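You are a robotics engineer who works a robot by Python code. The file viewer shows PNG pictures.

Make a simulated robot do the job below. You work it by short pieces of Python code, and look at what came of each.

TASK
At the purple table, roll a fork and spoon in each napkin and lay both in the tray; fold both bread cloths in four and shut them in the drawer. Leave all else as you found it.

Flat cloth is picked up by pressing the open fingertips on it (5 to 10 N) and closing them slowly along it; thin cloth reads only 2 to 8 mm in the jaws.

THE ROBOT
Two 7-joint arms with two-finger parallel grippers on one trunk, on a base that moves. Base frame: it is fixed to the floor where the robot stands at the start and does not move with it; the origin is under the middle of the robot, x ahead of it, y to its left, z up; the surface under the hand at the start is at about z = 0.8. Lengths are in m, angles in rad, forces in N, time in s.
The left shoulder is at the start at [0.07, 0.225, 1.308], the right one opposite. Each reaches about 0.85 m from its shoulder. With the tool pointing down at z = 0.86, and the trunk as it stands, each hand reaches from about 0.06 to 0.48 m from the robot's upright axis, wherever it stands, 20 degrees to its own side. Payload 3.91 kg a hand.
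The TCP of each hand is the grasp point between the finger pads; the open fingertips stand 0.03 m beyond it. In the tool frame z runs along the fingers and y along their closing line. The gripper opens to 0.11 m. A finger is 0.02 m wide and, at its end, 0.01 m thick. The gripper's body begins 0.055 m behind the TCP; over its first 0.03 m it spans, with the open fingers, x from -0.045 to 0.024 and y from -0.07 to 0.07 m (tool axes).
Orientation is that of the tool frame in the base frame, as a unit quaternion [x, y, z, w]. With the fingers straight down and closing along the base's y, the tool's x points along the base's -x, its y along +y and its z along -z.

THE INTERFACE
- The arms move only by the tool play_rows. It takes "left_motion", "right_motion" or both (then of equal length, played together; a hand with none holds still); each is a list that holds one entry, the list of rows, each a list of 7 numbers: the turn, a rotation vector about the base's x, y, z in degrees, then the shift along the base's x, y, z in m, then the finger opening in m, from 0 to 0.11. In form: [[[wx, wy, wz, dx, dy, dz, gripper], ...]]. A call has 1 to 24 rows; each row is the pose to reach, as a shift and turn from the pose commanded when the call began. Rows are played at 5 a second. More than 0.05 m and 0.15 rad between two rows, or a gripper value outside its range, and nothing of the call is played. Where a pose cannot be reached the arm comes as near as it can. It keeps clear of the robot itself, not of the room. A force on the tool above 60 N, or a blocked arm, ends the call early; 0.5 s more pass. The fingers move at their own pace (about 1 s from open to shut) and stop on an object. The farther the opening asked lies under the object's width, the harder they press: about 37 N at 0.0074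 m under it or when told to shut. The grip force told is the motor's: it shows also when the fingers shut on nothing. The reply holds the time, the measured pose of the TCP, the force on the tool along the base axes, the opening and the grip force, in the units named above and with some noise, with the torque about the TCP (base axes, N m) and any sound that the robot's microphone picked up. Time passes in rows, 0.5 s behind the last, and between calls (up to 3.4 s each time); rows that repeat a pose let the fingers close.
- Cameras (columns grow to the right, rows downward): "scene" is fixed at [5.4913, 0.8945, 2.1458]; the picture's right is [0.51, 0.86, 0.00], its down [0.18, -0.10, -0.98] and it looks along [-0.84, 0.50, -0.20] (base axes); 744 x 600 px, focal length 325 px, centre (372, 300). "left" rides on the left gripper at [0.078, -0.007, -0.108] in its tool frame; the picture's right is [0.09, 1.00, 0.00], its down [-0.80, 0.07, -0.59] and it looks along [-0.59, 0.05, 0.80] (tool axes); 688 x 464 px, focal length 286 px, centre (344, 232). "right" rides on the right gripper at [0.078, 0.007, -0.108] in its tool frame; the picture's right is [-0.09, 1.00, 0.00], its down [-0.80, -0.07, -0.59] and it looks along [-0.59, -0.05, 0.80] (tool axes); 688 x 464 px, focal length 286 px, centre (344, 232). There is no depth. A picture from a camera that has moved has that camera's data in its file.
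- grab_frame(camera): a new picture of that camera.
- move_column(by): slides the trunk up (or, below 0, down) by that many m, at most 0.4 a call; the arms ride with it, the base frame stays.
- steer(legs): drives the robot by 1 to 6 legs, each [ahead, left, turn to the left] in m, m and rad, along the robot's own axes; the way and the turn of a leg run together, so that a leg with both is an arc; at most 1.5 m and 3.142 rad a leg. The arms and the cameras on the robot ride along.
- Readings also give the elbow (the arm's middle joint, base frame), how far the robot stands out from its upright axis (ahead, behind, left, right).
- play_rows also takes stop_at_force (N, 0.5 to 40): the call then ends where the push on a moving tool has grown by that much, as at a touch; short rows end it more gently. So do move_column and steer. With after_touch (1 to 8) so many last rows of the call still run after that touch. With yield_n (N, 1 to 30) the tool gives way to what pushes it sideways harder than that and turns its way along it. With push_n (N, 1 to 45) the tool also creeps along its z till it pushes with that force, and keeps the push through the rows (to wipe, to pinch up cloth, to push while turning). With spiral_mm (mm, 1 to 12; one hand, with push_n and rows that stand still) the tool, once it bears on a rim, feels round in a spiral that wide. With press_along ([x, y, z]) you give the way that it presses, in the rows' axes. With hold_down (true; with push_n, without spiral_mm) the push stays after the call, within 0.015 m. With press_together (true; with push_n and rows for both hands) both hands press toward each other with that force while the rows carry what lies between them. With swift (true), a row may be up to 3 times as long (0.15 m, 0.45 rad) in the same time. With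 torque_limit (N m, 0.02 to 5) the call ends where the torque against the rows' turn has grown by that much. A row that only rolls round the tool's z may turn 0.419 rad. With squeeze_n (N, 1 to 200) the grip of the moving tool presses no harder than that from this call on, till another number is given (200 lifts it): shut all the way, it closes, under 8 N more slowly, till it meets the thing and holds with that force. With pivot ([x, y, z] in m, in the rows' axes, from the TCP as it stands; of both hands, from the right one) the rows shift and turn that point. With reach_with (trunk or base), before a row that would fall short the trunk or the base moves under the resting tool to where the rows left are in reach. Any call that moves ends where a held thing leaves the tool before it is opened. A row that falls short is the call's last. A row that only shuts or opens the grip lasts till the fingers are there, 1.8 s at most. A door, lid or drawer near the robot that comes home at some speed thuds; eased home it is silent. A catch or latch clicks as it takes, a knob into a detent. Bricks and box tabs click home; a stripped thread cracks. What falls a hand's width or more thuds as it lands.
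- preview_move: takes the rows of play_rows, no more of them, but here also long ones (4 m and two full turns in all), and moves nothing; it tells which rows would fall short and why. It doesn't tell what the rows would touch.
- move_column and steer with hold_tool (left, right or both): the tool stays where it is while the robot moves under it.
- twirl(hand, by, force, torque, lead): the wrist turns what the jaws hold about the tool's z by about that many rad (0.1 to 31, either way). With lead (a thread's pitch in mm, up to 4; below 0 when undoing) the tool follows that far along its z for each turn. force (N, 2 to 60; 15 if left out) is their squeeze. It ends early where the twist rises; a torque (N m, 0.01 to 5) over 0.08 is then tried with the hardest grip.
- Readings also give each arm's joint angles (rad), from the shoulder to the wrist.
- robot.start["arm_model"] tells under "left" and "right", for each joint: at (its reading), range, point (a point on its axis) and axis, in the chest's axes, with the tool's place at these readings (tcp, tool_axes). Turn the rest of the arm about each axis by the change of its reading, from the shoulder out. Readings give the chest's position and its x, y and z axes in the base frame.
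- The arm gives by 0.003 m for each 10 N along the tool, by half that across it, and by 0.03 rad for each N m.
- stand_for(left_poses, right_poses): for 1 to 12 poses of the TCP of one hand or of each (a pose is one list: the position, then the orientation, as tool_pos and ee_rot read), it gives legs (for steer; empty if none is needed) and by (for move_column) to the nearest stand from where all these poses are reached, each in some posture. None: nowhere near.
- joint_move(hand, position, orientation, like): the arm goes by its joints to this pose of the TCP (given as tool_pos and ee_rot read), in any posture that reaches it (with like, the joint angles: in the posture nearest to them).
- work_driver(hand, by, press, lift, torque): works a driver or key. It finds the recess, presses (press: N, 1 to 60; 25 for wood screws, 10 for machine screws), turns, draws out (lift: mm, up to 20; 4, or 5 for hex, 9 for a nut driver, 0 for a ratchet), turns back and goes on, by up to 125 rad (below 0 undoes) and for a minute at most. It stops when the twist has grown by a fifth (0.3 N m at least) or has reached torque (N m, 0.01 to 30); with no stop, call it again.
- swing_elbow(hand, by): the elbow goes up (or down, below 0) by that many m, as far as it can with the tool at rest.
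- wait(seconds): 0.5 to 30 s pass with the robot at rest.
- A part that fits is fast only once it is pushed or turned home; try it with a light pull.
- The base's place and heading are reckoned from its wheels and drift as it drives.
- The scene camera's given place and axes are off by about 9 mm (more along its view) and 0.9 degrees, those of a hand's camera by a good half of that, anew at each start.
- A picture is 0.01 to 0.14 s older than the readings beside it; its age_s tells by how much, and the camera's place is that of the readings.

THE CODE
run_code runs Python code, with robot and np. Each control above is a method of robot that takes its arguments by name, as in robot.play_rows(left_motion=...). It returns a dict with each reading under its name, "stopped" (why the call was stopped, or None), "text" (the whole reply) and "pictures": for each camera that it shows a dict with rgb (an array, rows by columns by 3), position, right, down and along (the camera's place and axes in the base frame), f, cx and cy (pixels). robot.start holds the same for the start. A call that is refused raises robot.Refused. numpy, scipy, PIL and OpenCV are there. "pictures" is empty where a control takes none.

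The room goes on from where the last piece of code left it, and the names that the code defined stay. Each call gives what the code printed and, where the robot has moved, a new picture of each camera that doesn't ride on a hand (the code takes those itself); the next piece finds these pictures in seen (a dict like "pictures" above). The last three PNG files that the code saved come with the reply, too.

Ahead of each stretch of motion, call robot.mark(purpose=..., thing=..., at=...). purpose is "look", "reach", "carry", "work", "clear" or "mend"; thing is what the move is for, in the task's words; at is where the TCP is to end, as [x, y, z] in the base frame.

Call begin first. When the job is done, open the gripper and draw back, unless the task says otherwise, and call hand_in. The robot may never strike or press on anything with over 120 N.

Request:
begin()

```text
The code runs in /workdir/runs/start0.
clock: 0.0
left_tool_pos: [0.2887, 0.1043, 0.9202]
left_ee_rot: [0.001, 1.0, 0.001, -0.001]
left_force: [0.0, 0.0, 0.0]
left_wrist_torque: [0.0, 0.0, 0.0]
left_finger_gap: 0.11
left_grip_force: 0.0
left_joint angles: [-0.368, 0.201, -0.473, 2.283, 0.003, -1.864, 0.506]
left_elbow: [-0.02, 0.276, 1.026]
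right_tool_pos: [0.4753, -0.2575, 0.8692]
right_ee_rot: [0.0, 1.0, 0.0, -0.001]
right_force: [0.0, 0.0, 0.0]
right_wrist_torque: [0.0, 0.0, 0.0]
right_finger_gap: 0.11
right_grip_force: 0.0
right_joint angles: [1.21, 0.84, -1.625, 1.527, -1.232, -0.225, 2.225]
right_elbow: [0.271, -0.435, 1.231]
trunk travel left (down, up): [-0.803, 0.137]
robot x, y, heading: [-0.0004, 0.0008, 0.005]
stands out: [0.54, 0.26, 0.34, 0.5]
chest position: [0.0038, -0.0011, 1.3078]
chest axes: [[1.0, 0.0, -0.0029], [0.0, 1.0, 0.0009], [0.0029, -0.0009, 1.0]]
at 0 s; pictures: scene
```

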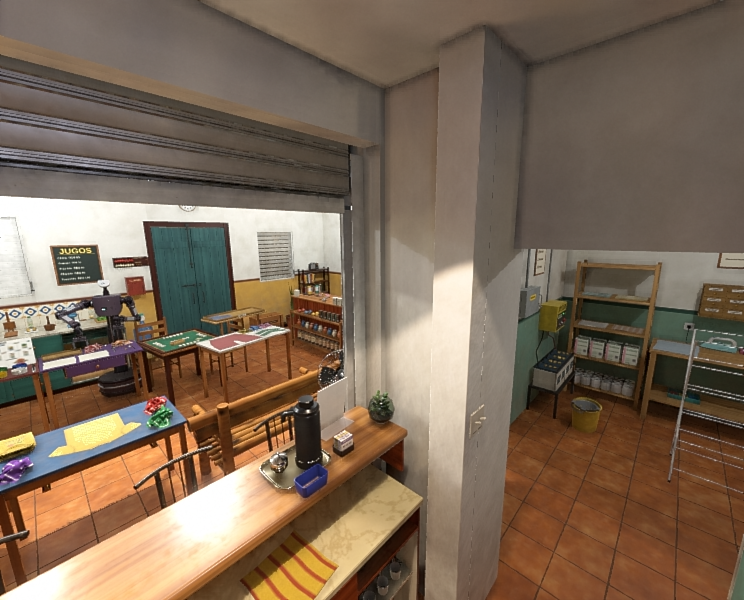

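```python
from PIL import Image
import json
print(robot.start.keys())
print(robot.start["arm_model"])
def save(p,name,scale=1,crop=None):
    im=Image.fromarray(p['rgb'])
    if crop: im=im.crop(crop)
    if scale!=1: im=im.resize((int(im.width*scale),int(im.height*scale)),Image.LANCZOS)
    im.save(name)
L=robot.grab_frame(camera='left'); R=robot.grab_frame(camera='right')
print(L.keys()); print(L['text'])
pl=L['pictures']['left']; pr=R['pictures']['right']
for p in (pl,pr): print({k:v for k,v in p.items() if k!='rgb'})
ps=robot.start['pictures']['scene']
save(ps,'s.png',6,(0,260,200,420))
save(pl,'l.png',2); save(pr,'r.png',2)
```

```text
dict_keys(['stopped', 'text', 'clock', 'left_tool_pos', 'left_ee_rot', 'left_force', 'left_wrist_torque', 'left_finger_gap', 'left_grip_force', 'left_joint angles', 'left_elbow', 'right_tool_pos', 'right_ee_rot', 'right_force', 'right_wrist_torque', 'right_finger_gap', 'right_grip_force', 'right_joint angles', 'right_elbow', 'trunk travel left (down, up)', 'robot x, y, heading', 'stands out', 'chest position', 'chest axes', 'pictures', 'arm_model'])
{'left': {'at': [-0.36861, 0.20124, -0.47229, 2.28307, 0.00367, -1.86454, 0.50597], 'range': [[-1.15192, 2.96706], [-0.40143, 2.56563], [-2.56563, 2.56563], [0.03491, 2.51327], [-1.46608, 1.46608], [-2.00713, 2.00713], [-3.00197, 3.00197]], 'point': [[0.0662, 0.1561, 0.0002], [0.0662, 0.2261, 0.0002], [0.0347, 0.2441, -0.0822], [-0.0229, 0.277, -0.2824], [0.2199, 0.1408, -0.218], [0.2826, 0.106, -0.196], [0.2828, 0.106, -0.251]], 'axis': [[0.0, -1.0, 0.0009], [0.9339, -0.0003, -0.3576], [0.3503, -0.1991, 0.9152], [-0.4885, -0.8726, -0.0029], [-0.2572, 0.1408, 0.9561], [-0.4853, -0.8743, -0.0018], [-0.0043, 0.0003, 1.0]], 'slides': [False, False, False, False, False, False, False], 'tcp':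 [0.2834, 0.1059, -0.386], 'tool_axes': [[-1.0, 0.0009, -0.0043], [0.0009, 1.0, -0.0003], [0.0043, -0.0003, -1.0]]}, 'right': {'at': [1.20934, 0.8402, -1.62577, 1.52804, -1.23133, -0.22497, 2.22617], 'range': [[-1.15192, 2.96706], [-0.40143, 2.56563], [-2.56563, 2.56563], [0.03491, 2.51327], [-1.46608, 1.46608], [-2.00713, 2.00713], [-3.00197, 3.00197]], 'point': [[0.0662, -0.1539, 0.0005], [0.0662, -0.2239, 0.0006], [0.1225, -0.2909, -0.0204], [0.2672, -0.434, -0.0757], [0.4796, -0.2689, -0.1721], [0.4696, -0.2558, -0.2453], [0.4698, -0.2558, -0.3003]], 'axis': [[0.0, -1.0, 0.0009], [-0.351, -0.0008, -0.9364], [0.6249, -0.745, -0.2336], [0.3887, 0.0375, 0.9206], [0.5953, -0.7728, -0.2199], [0.7925, 0.6099, 0.0022], [0.0037, -0.0012, -1.0]], 'slides': [False, False, False, False, False, False, False], 'tcp': [0.4703, -0.256, -0.4353], 'tool_axes': [[-1.0, -0.0006, -0.0037], [-0.0006, 1.0, -0.0012], [0.0037, -0.0012, -1.0]]}}
dict_keys(['stopped', 'text', 'taken', 'pictures'])
taken
{'position': array([0.2108, 0.0972, 1.0289]), 'right': array([-0.0882,  0.9961,  0.0011]), 'down': array([0.8024, 0.0704, 0.5926]), 'along': array([ 0.5903,  0.0531, -0.8055]), 'f': 286.1, 'cx': 344.0, 'cy': 232.0, 'age_s': 0.026}
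{'position': array([ 0.3985, -0.2497,  0.9777]), 'right': array([ 8.600e-02,  9.963e-01, -4.000e-04]), 'down': array([ 0.8028, -0.0691,  0.5922]), 'along': array([ 0.59  , -0.0513, -0.8058]), 'f': 286.1, 'cx': 344.0, 'cy': 232.0, 'age_s': 0.027}
at 0 s; pictures: s.png, l.png, r.png
```

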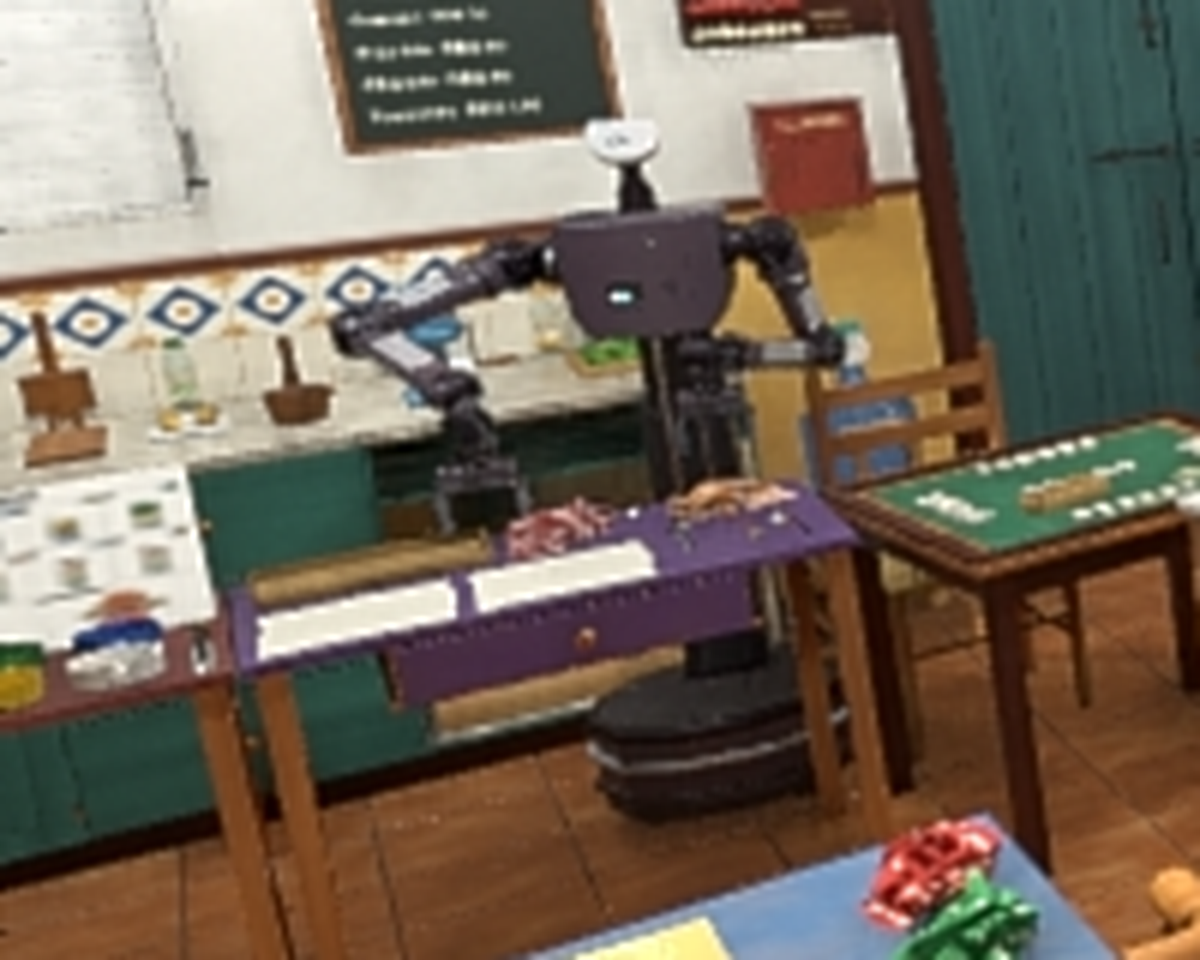

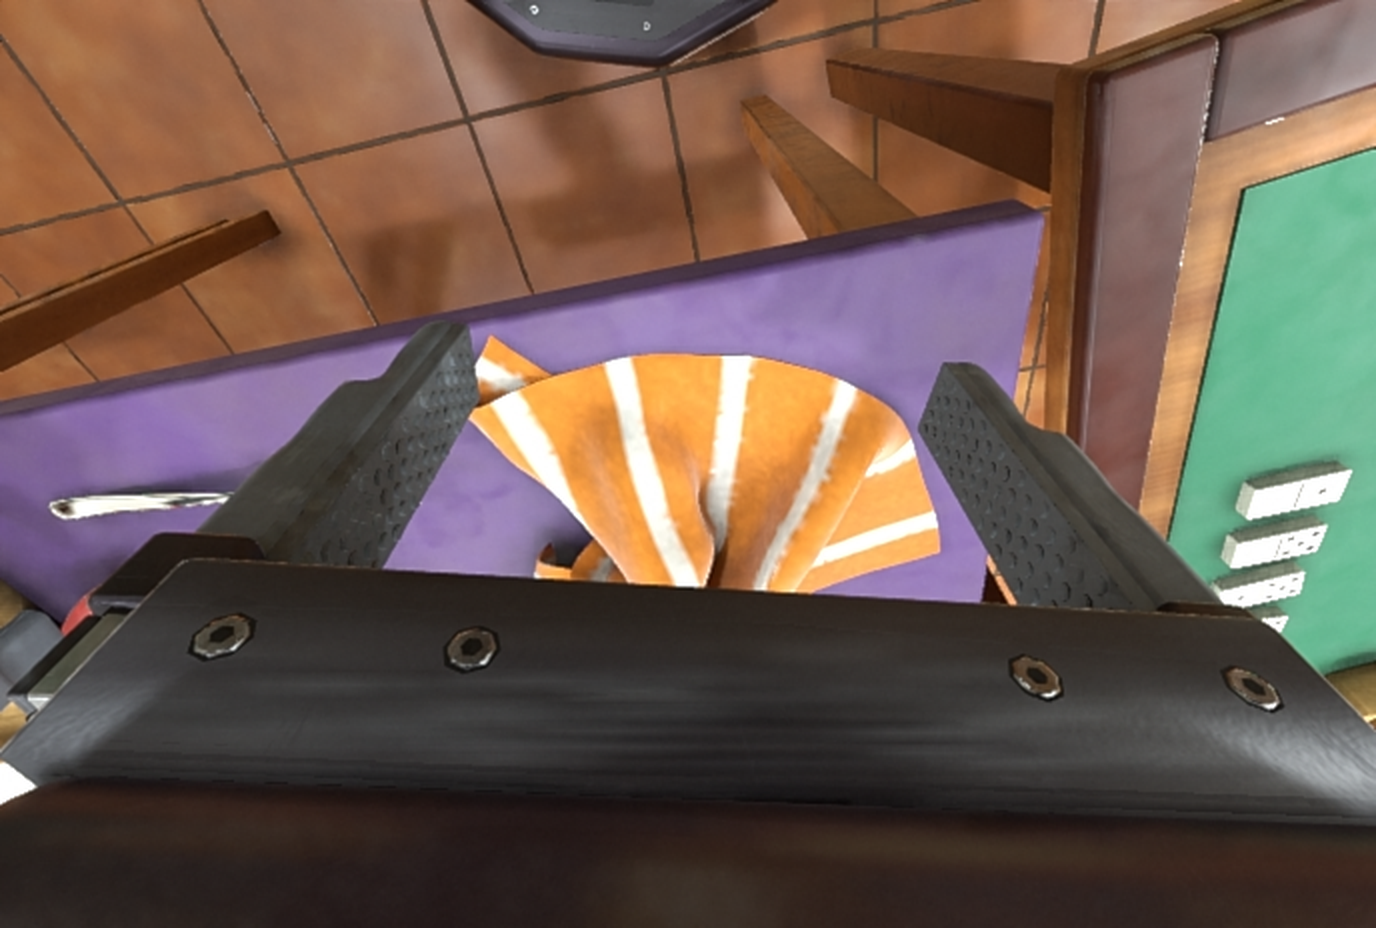

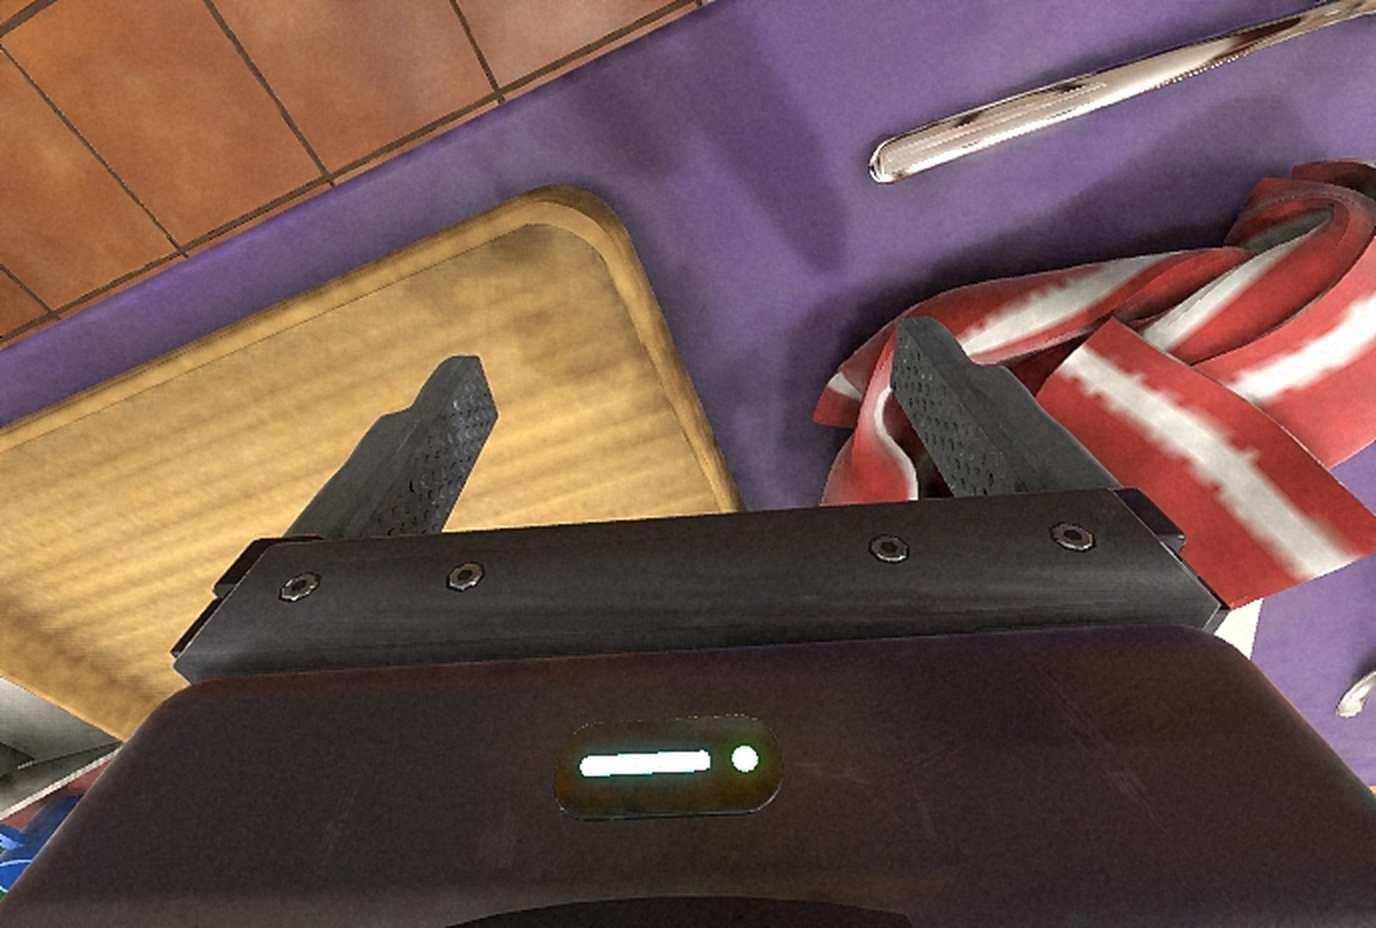

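```python
import cv2
from scipy.spatial.transform import Rotation as Rot
def ray(p,u,v):
    d=np.array(p['along'])+np.array(p['right'])*(u-p['cx'])/p['f']+np.array(p['down'])*(v-p['cy'])/p['f']
    return d
def hit(p,u,v,z):
    d=ray(p,u,v); o=np.array(p['position']); t=(z-o[2])/d[2]; return o+t*d
def proj(p,X):
    X=np.asarray(X,float)-np.array(p['position'])
    a=X@np.array(p['along'])
    return np.stack([p['cx']+p['f']*(X@np.array(p['right']))/a, p['cy']+p['f']*(X@np.array(p['down']))/a],-1),a
def ortho(p,z,xr,yr,res=0.001,grid=0.1):
    # up = +x, left = +y
    xs=np.arange(xr[1],xr[0],-res); ys=np.arange(yr[1],yr[0],-res)
    X=np.stack(list(np.meshgrid(xs,ys,indexing='ij'))+[np.full((len(xs),len(ys)),z)],-1)
    uv,a=proj(p,X)
    uv[a<=0.01]=-10
    im=cv2.remap(np.ascontiguousarray(p['rgb']),uv[...,0].astype(np.float32),uv[...,1].astype(np.float32),cv2.INTER_CUBIC)
    if grid:
        for x in np.arange(np.ceil(xr[0]/grid)*grid,xr[1],grid):
            r=int(round((xr[1]-x)/res)); cv2.line(im,(0,r),(im.shape[1],r),(0,255,255),1); cv2.putText(im,'%.2f'%x,(2,r-2),0,0.45,(255,255,0),1)
        for y in np.arange(np.ceil(yr[0]/grid)*grid,yr[1],grid):
            c=int(round((yr[1]-y)/res)); cv2.line(im,(c,0),(c,im.shape[0]),(0,255,255),1); cv2.putText(im,'%.2f'%y,(c+2,12),0,0.45,(255,255,0),1)
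    return im
frames=[robot.grab_frame(camera='scene')['pictures']['scene'] for i in range(8)]
ps=dict(frames[0]); ps['rgb']=np.mean([f['rgb'] for f in frames],0).astype(np.uint8)
Image.fromarray(ortho(ps,0.8,(-0.5,2.5),(-2,2),0.003,0.5)).save('a.png')
Image.fromarray(ortho(pl,0.8,(0.0,1.0),(-0.8,0.6),0.001)).save('b.png')
Image.fromarray(ortho(pr,0.8,(0.0,1.0),(-0.8,0.6),0.001)).save('c.png')
```

```text
at 0 s; pictures: a.png, b.png, c.png
```

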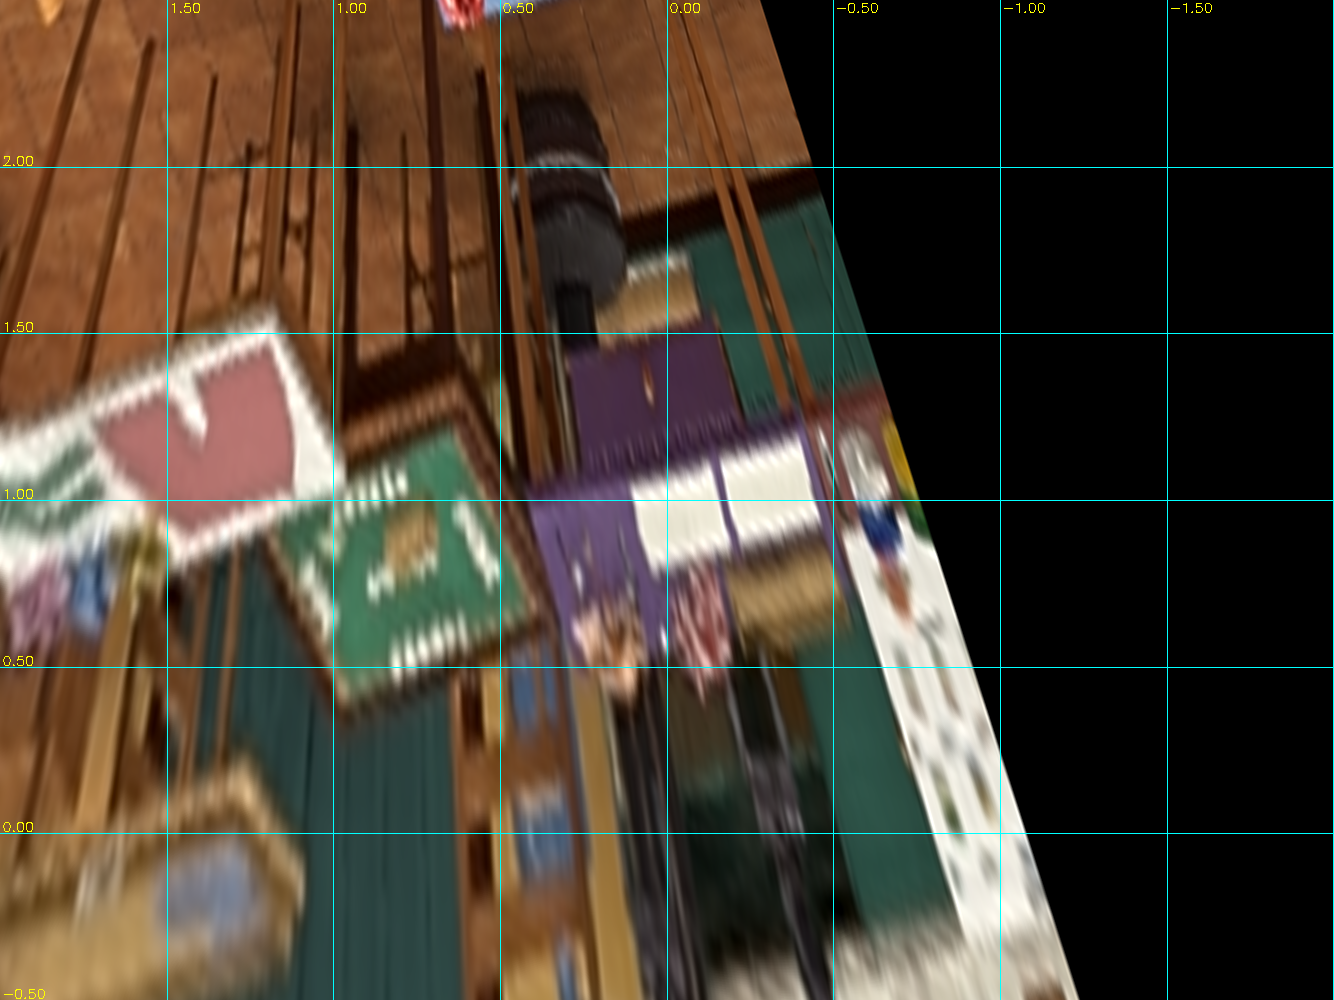

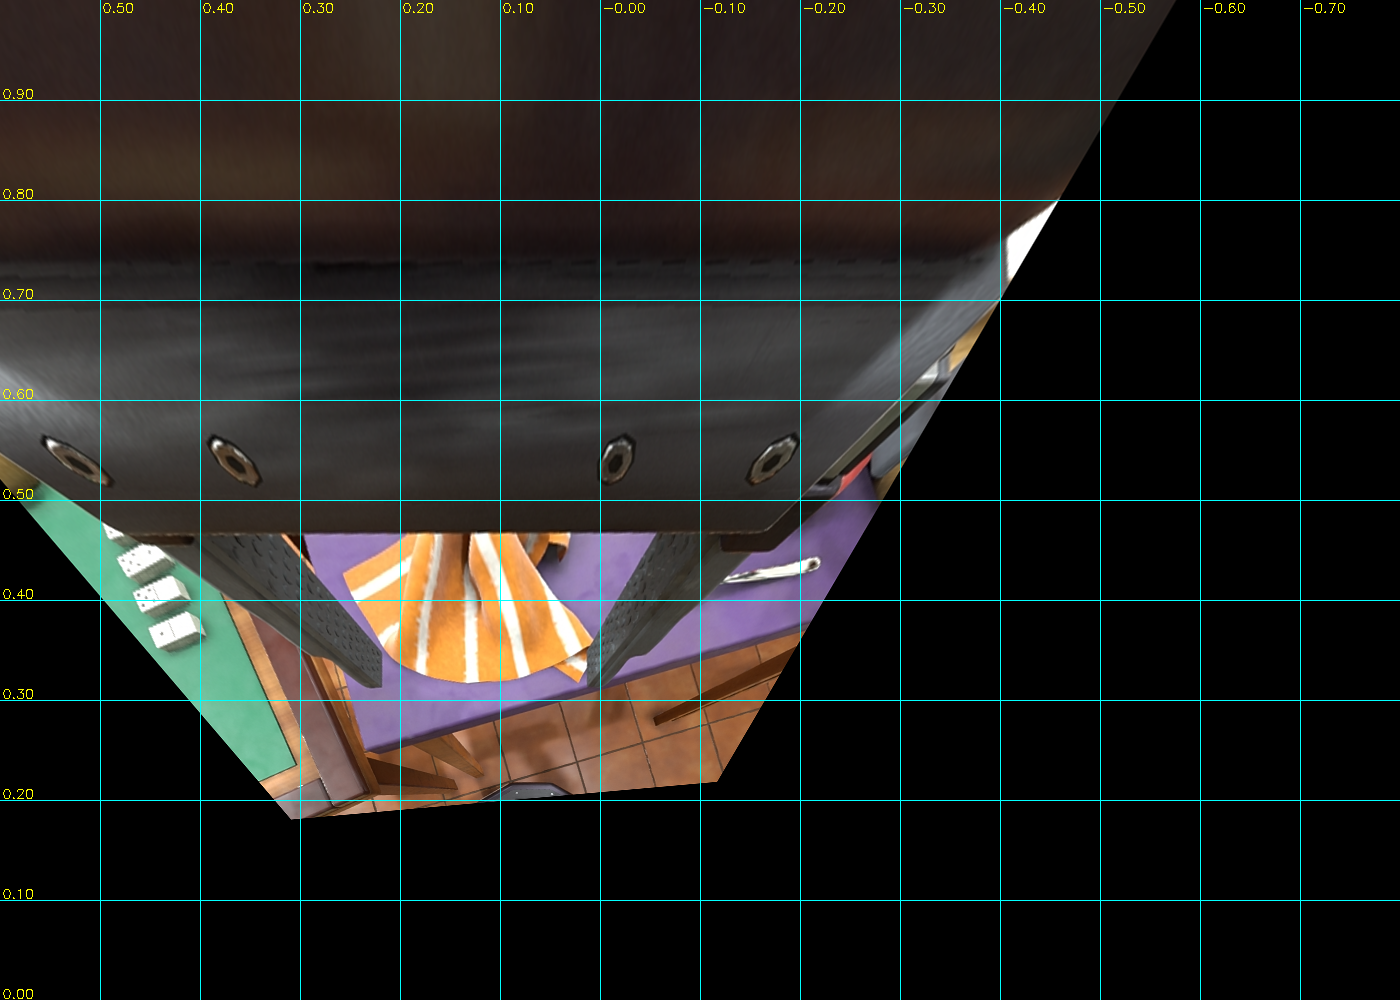

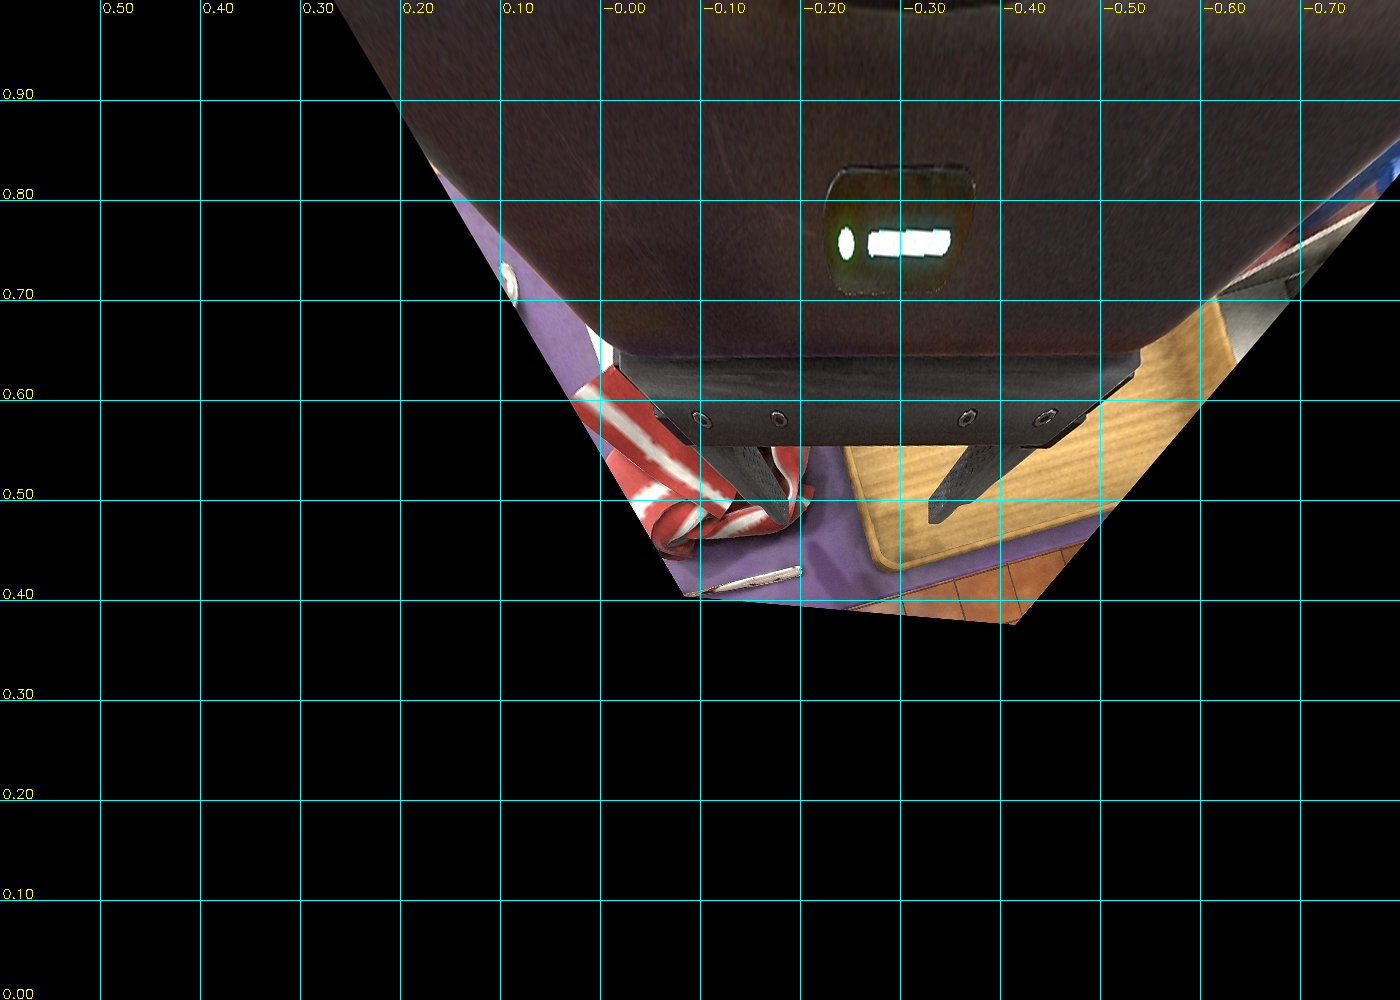

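```python
from scipy.spatial.transform import Slerp
ST={'last':robot.start}
def upd(r):
    if 'left_tool_pos' in r: ST['last']=r
    return r
def pos(h): return np.array(ST['last'][h+'_tool_pos'],float)
def rot(h): return Rot.from_quat(ST['last'][h+'_ee_rot'])
GAP={'left':0.11,'right':0.11}
R0=Rot.from_quat([0,1,0,0])
def ori(yaw=0,pitch=0,roll=0):
    # yaw about base z; pitch: fingers swing forward (toward heading yaw); roll: fingers swing to the left of heading
    return Rot.from_euler('z',yaw,degrees=True)*Rot.from_euler('y',-pitch,degrees=True)*Rot.from_euler('x',roll,degrees=True)*R0
def mkrows(h,poses):
    p0=pos(h); r0=rot(h); rows=[]
    for p,r,g in poses:
        rows.append(list(np.degrees((r*r0.inv()).as_rotvec()))+list(np.array(p)-p0)+[float(g)])
    return [[[float(x) for x in row] for row in rows]]
def seg(p0,r0,g0,p1,r1,g1,n,ease=True):
    sl=Slerp([0,1],Rot.concatenate([r0,r1])); out=[]
    for i in range(1,n+1):
        t=i/n
        if ease: t=0.5*t+0.5*(0.5-0.5*np.cos(np.pi*t))
        out.append((np.array(p0)+(np.array(p1)-np.array(p0))*t, sl(t), g0+(g1-g0)*t))
    return out
def nsteps(p0,r0,p1,r1,v=0.045,w=0.14):
    return max(1,int(np.ceil(1.3*np.linalg.norm(np.array(p1)-p0)/v)),int(np.ceil(1.3*(r1*r0.inv()).magnitude()/w)))
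def brief(r):
    s='t=%.1f stop=%s'%(r.get('clock',0),r.get('stopped'))
    for h in ('left','right'):
        s+='\n %s p=%s F=%s gap=%.4f grip=%.1f elbow=%s'%(h[0],np.round(r[h+'_tool_pos'],4).tolist(),r[h+'_force'],r[h+'_finger_gap'],r[h+'_grip_force'],r[h+'_elbow'])
    print(s)
def plan(tl=None,tr=None,n=None,v=0.045):
    T={'left':tl,'right':tr}; kw={}
    if n is None: n=max(nsteps(pos(h),rot(h),t[0],t[1],v) for h,t in T.items() if t is not None)
    for h,t in T.items():
        if t is None: continue
        g=t[2] if len(t)>2 else GAP[h]
        kw[h+'_motion']=mkrows(h,seg(pos(h),rot(h),GAP[h],t[0],t[1],g,n))
    return kw
kw=plan(([0.36,0.14,1.2],ori(16,12)),([0.44,-0.26,1.2],ori(16,12)))
print(len(kw['left_motion'][0]))
print(robot.preview_move(**kw)['text'])
```

```text
10
left hand would fall short: row 3, 4, 5, 6, 7, 8, 9, 10 (row 3: joint 6 at its end (1 is at the shoulder); short by 0.021 m and 0.017 rad; another posture of the arm reaches the last pose; with reach_with the robot looks for a place from which the rows are in reach)
at 0 s; pictures: scene
```

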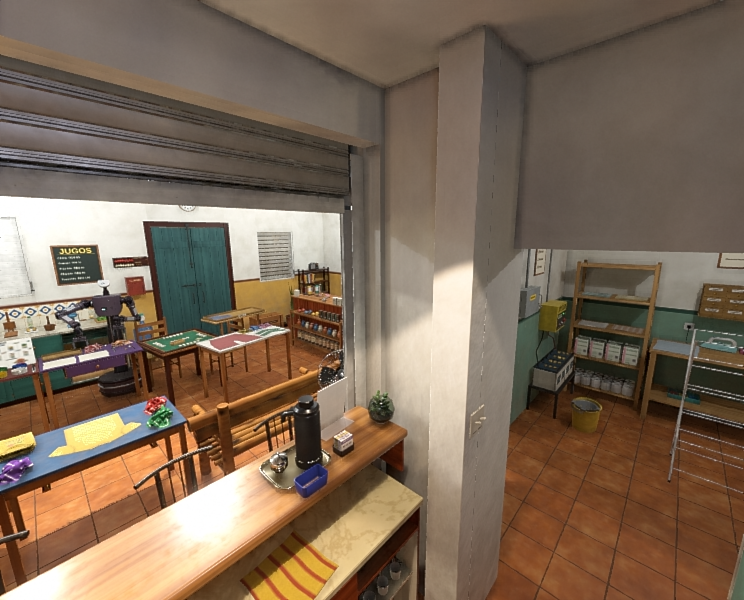

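```python
from scipy.optimize import least_squares
AM=robot.start['arm_model']
def rodr(a,t):
    K=np.array([[0,-a[2],a[1]],[a[2],0,-a[0]],[-a[1],a[0],0]]); return np.eye(3)+np.sin(t)*K+(1-np.cos(t))*K@K
MD={}
for h in AM:
    m=AM[h]; ax=np.array(m['axis']); ax/=np.linalg.norm(ax,axis=1)[:,None]
    MD[h]=dict(at=np.array(m['at']),rng=np.array(m['range']),pt=np.array(m['point']),ax=ax,tcp=np.array(m['tcp']),R=np.array(m['tool_axes']).T)
def fk(h,q,full=False):
    m=MD[h]; R=np.eye(3); t=np.zeros(3); P=[];A=[]
    for i in range(7):
        P.append(R@m['pt'][i]+t); A.append(R@m['ax'][i])
        Ri=rodr(m['ax'][i],q[i]-m['at'][i]); ti=m['pt'][i]-Ri@m['pt'][i]
        t=R@ti+t; R=R@Ri
    p=R@m['tcp']+t; Rt=R@m['R']
    return (p,Rt,np.array(P),np.array(A)) if full else (p,Rt)
def chest():
    r=ST['last']; return np.array(r['chest position']),np.array(r['chest axes']).T
def ik_c(h,p,Rm,q0,iters=60,center=0.0):
    m=MD[h]; q=np.array(q0,float); lo=m['rng'][:,0]+0.03; hi=m['rng'][:,1]-0.03
    for it in range(iters):
        pp,RR,P,A=fk(h,q,True)
        E=Rm@RR.T; w=Rot.from_matrix(E).as_rotvec()
        e=np.r_[p-pp,0.3*w]
        if np.linalg.norm(e)<3e-4 and (center==0 or it>25): break
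        J=np.vstack([np.cross(A,pp-P).T,0.3*A.T])
        free=np.ones(7)
        for k in range(3):
            Jf=J*free; Ji=Jf.T@np.linalg.inv(Jf@Jf.T+1e-4*np.eye(6)); dq=Ji@e
            if center and it<iters-10:
                s=(q-(lo+hi)/2)/((hi-lo)/2); dq+=(np.eye(7)-Ji@Jf)@(-center*s**3*free)
            bad=((q<=lo+1e-6)&(dq<0))|((q>=hi-1e-6)&(dq>0))
            if not bad.any(): break
            free[bad]=0
        n=np.abs(dq).max()
        if n>0.3: dq*=0.3/n
        q=np.clip(q+dq,lo,hi)
    pp,RR=fk(h,q)
    return q,np.linalg.norm(p-pp),Rot.from_matrix(Rm@RR.T).magnitude()
def ik(h,p,r,q0=None,ch=None,center=0.2):
    c,Rc=ch or chest()
    if q0 is None: q0=ST['last'][h+'_joint angles']
    return ik_c(h,Rc.T@(np.array(p)-c),Rc.T@r.as_matrix(),q0,center=center)
qL=np.array([1.21,0.84,-1.625,1.527,-1.232,-0.225,2.225])
for h in ('left','right'):
    print(h,fk(h,np.zeros(7),True))
rng=np.random.default_rng(0)
for h,p in (('left',[0.40,0.16,1.2]),('right',[0.44,-0.26,1.2])):
    for k in range(8):
        q0=rng.uniform(MD[h]['rng'][:,0],MD[h]['rng'][:,1]) if k else None
        q,e,w=ik(h,p,ori(16,12),q0)
        if e<0.002: print(h,k,np.round(q,2),round(e,4),round(w,3),np.round(fk(h,q,True)[2][3]+chest()[0],2))
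```

```text
left (array([ 0.06867045,  0.22543216, -0.84984074]), array([[-1.00000491e+00,  7.70485374e-05,  3.07673074e-03],
       [ 7.62584646e-05,  1.00000022e+00, -6.72601088e-04],
       [-3.07651383e-03, -6.76231249e-04, -1.00000433e+00]]), array([[ 6.62000000e-02,  1.56100000e-01,  2.00000000e-04],
       [ 6.61772999e-02,  2.26099996e-01,  1.95768236e-04],
       [ 6.64833810e-02,  2.26098458e-01, -8.98370942e-02],
       [ 8.70703578e-02,  2.25919531e-01, -2.99733150e-01],
       [ 6.78735181e-02,  2.25632744e-01, -5.84831448e-01],
       [ 6.81062475e-02,  2.25622728e-01, -6.59839952e-01],
       [ 6.82355469e-02,  2.25582445e-01, -7.14840149e-01]]), array([[ 0.00000000e+00, -9.99999595e-01,  8.99999636e-04],
       [ 9.99995730e-01,  2.44694331e-05,  2.92216332e-03],
       [-2.99280324e-03,  8.54126471e-04,  9.99995157e-01],
       [ 6.97078382e-05, -9.99999667e-01,  8.13369021e-04],
       [ 9.99995507e-01,  6.47159465e-05,  2.99710143e-03],
       [ 5.93664122e-05, -9.99999755e-01,  6.97281540e-04],
       [-3.07670216e-03,  6.72594840e-04,  9.99995041e-01]]))
right (array([ 0.06858344, -0.22457805, -0.84945707]), array([[-1.00000319e+00,  4.92969873e-06,  2.76946831e-03],
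       [ 6.86486700e-06,  1.00000049e+00, -9.06448662e-04],
       [-2.77019417e-03, -9.04212454e-04, -1.00000332e+00]]), array([[ 6.62000000e-02, -1.53900000e-01,  5.00000000e-04],
       [ 6.62346091e-02, -2.23900022e-01,  5.76084582e-04],
       [ 6.65322657e-02, -2.23909824e-01, -8.94217004e-02],
       [ 8.70925026e-02, -2.24081835e-01, -2.99305090e-01],
       [ 6.78179195e-02, -2.24358710e-01, -5.84424615e-01],
       [ 6.80023291e-02, -2.24330345e-01, -6.59456709e-01],
       [ 6.82090857e-02, -2.24417682e-01, -7.14456615e-01]]), array([[ 0.00000000e+00, -9.99999595e-01,  8.99999636e-04],
       [-9.99996005e-01,  4.02153735e-05, -2.82625585e-03],
       [ 2.82707986e-03, -8.66833741e-04, -9.99995628e-01],
       [-7.56959648e-05, -9.99999539e-01,  9.57649330e-04],
       [-9.99996284e-01,  9.99174372e-05, -2.72425347e-03],
       [-6.31354749e-05, -9.99999588e-01,  9.05900437e-04],
       [ 2.76944736e-03, -9.06441805e-04, -9.99995754e-01]]))
left 6 [-0.44  2.54  0.88  2.25 -1.11  0.51 -2.96] 0.0001 0.0 [0.19 0.38 1.53]
left 7 [ 2.65  0.64 -2.2   2.24 -1.17  0.5  -2.97] 0.0 0.0 [0.2  0.39 1.52]
right 0 [ 2.46  1.05 -2.1   2.08 -1.44  0.36  2.27] 0.0001 0.0 [ 0.18 -0.48  1.43]
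right 4 [-0.3   2.3   0.53  2.12 -1.08  0.5   2.36] 0.0001 0.0 [ 0.15 -0.44  1.5 ]
right 6 [-0.3   2.3   0.54  2.12 -1.08  0.5   2.36] 0.0001 0.0 [ 0.15 -0.44  1.5 ]
at 0 s; pictures: none, as the robot has not moved
```

```python
def pv(**kw):
    r=robot.preview_move(**kw); print(r['text'])
for pz,pit,px in ((1.15,25,0.46),(1.12,20,0.45),(1.08,15,0.44),(1.2,30,0.48)):
    kw=plan(([px,0.12,pz],ori(16,pit)),([0.5,-0.26,1.18],ori(16,15)))
    print(pz,pit); pv(**kw)
```

```text
1.15 25
left hand would fall short: row 4, 5, 6, 7, 8, 9, 10 (row 4: joint 6 at its end (1 is at the shoulder); short by 0.013 m and 0.017 rad; another posture of the arm reaches the last pose; with reach_with the robot looks for a place from which the rows are in reach)
1.12 20
left hand would fall short: row 4, 5, 6, 7, 8, 9, 10 (row 4: joint 6 at its end (1 is at the shoulder); short by 0.007 m and 0.017 rad; another posture of the arm reaches the last pose; with reach_with the robot looks for a place from which the rows are in reach)
1.08 15
left hand would fall short: row 5, 6, 7, 8, 9, 10 (row 5: joint 6 at its end (1 is at the shoulder); short by 0.021 m and 0.035 rad; another posture of the arm reaches the last pose; with reach_with the robot looks for a place from which the rows are in reach)
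1.2 30
left hand would fall short: row 4, 5, 6, 7, 8, 9, 10 (row 4: joint 6 at its end (1 is at the shoulder); short by 0.036 m and 0.052 rad; another posture of the arm reaches the last pose; with reach_with the robot looks for a place from which the rows are in reach)
at 0 s; pictures: scene
```

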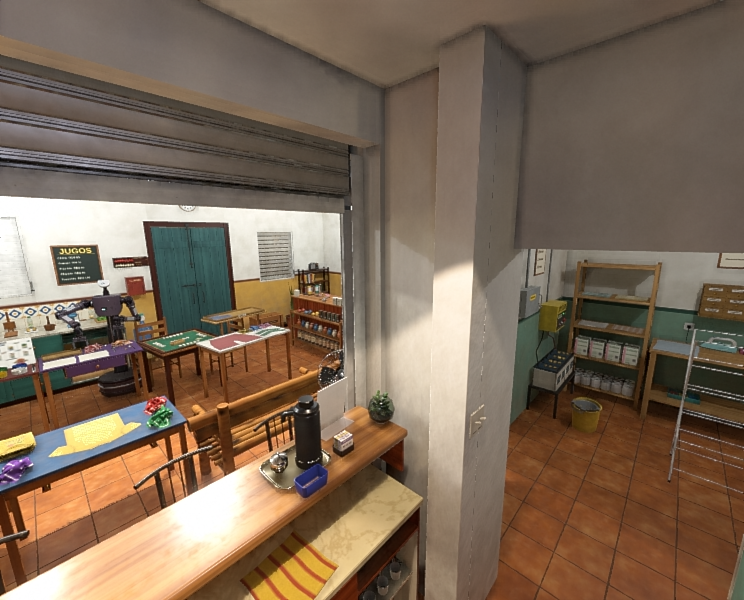

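```python
def pv(**kw):
    r=robot.preview_move(**kw); t=r['text'].split('\nat ')[0]; print(t); return t
def cam(h):
    return robot.grab_frame(camera=h)['pictures'][h]
def savef(p,name,scale=2,rows=None):
    a=p['rgb'][:rows] if rows else p['rgb']
    im=Image.fromarray(a[::-1,::-1]); im.resize((int(im.width*scale),int(im.height*scale)),Image.LANCZOS).save(name)
def go(tl=None,tr=None,n=None,v=0.045,**k):
    kw=plan(tl,tr,n,v); r=upd(robot.play_rows(**kw,**k))
    for h,t in (('left',tl),('right',tr)):
        if t is not None and len(t)>2: GAP[h]=t[2]
    brief(r); return r
tl=([0.47,0.17,1.13],ori(5,48)); tr=([0.47,-0.17,1.2],ori(16,8))
t=pv(**plan(tl,tr))
if 'short' not in t:
    robot.mark(purpose='look',thing='purple table',at=tr[0])
    r=go(tl,tr); print(r['text'])
    pl=cam('left'); pr=cam('right'); savef(pl,'l.png'); savef(pr,'r.png')
    Image.fromarray(ortho(pr,0.8,(0.15,1.15),(-0.8,0.6),0.001)).save('c.png')
```

```text
every row is in reach
t=3.2 stop=None
 l p=[0.4691, 0.1706, 1.1296] F=[0.1, -1.6, 0.7] gap=0.1100 grip=0.0 elbow=[0.108, 0.337, 1.032]
 r p=[0.4689, -0.169, 1.2007] F=[-0.3, 0.2, 0.6] gap=0.1100 grip=0.1 elbow=[0.24, -0.402, 1.4811]
clock: 3.2
left_tool_pos: [0.4691, 0.1706, 1.1296]
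left_ee_rot: [-0.041, 0.913, 0.017, 0.406]
left_force: [0.1, -1.6, 0.7]
left_wrist_torque: [-0.05, 0.13, 0.12]
left_finger_gap: 0.11
left_grip_force: 0.0
left_joint angles: [0.068, 0.405, -0.316, 2.449, -0.07, -1.63, 0.635]
left_elbow: [0.108, 0.337, 1.032]
right_tool_pos: [0.4689, -0.169, 1.2007]
right_ee_rot: [-0.139, 0.988, 0.009, 0.07]
right_force: [-0.3, 0.2, 0.6]
right_wrist_torque: [0.09, -0.06, -0.16]
right_finger_gap: 0.11
right_grip_force: 0.1
right_joint angles: [2.407, 0.688, -2.093, 1.944, -1.297, 0.482, 2.484]
right_elbow: [0.24, -0.402, 1.4811]
left joints allow a turn about the tool's z of: [4.014, -2.793]
right joints allow a turn about the tool's z of: [0.524, -5.585]
trunk travel left (down, up): [-0.803, 0.137]
robot x, y, heading: [-0.0004, 0.0008, 0.005]
stands out: [0.51, 0.26, 0.41, 0.48]
chest position: [0.0042, -0.0002, 1.3077]
chest axes: [[1.0, 0.0, -0.0033], [0.0, 1.0, 0.0001], [0.0033, -0.0001, 1.0]]
at 3 s; pictures: scene, l.png, r.png, c.png
```

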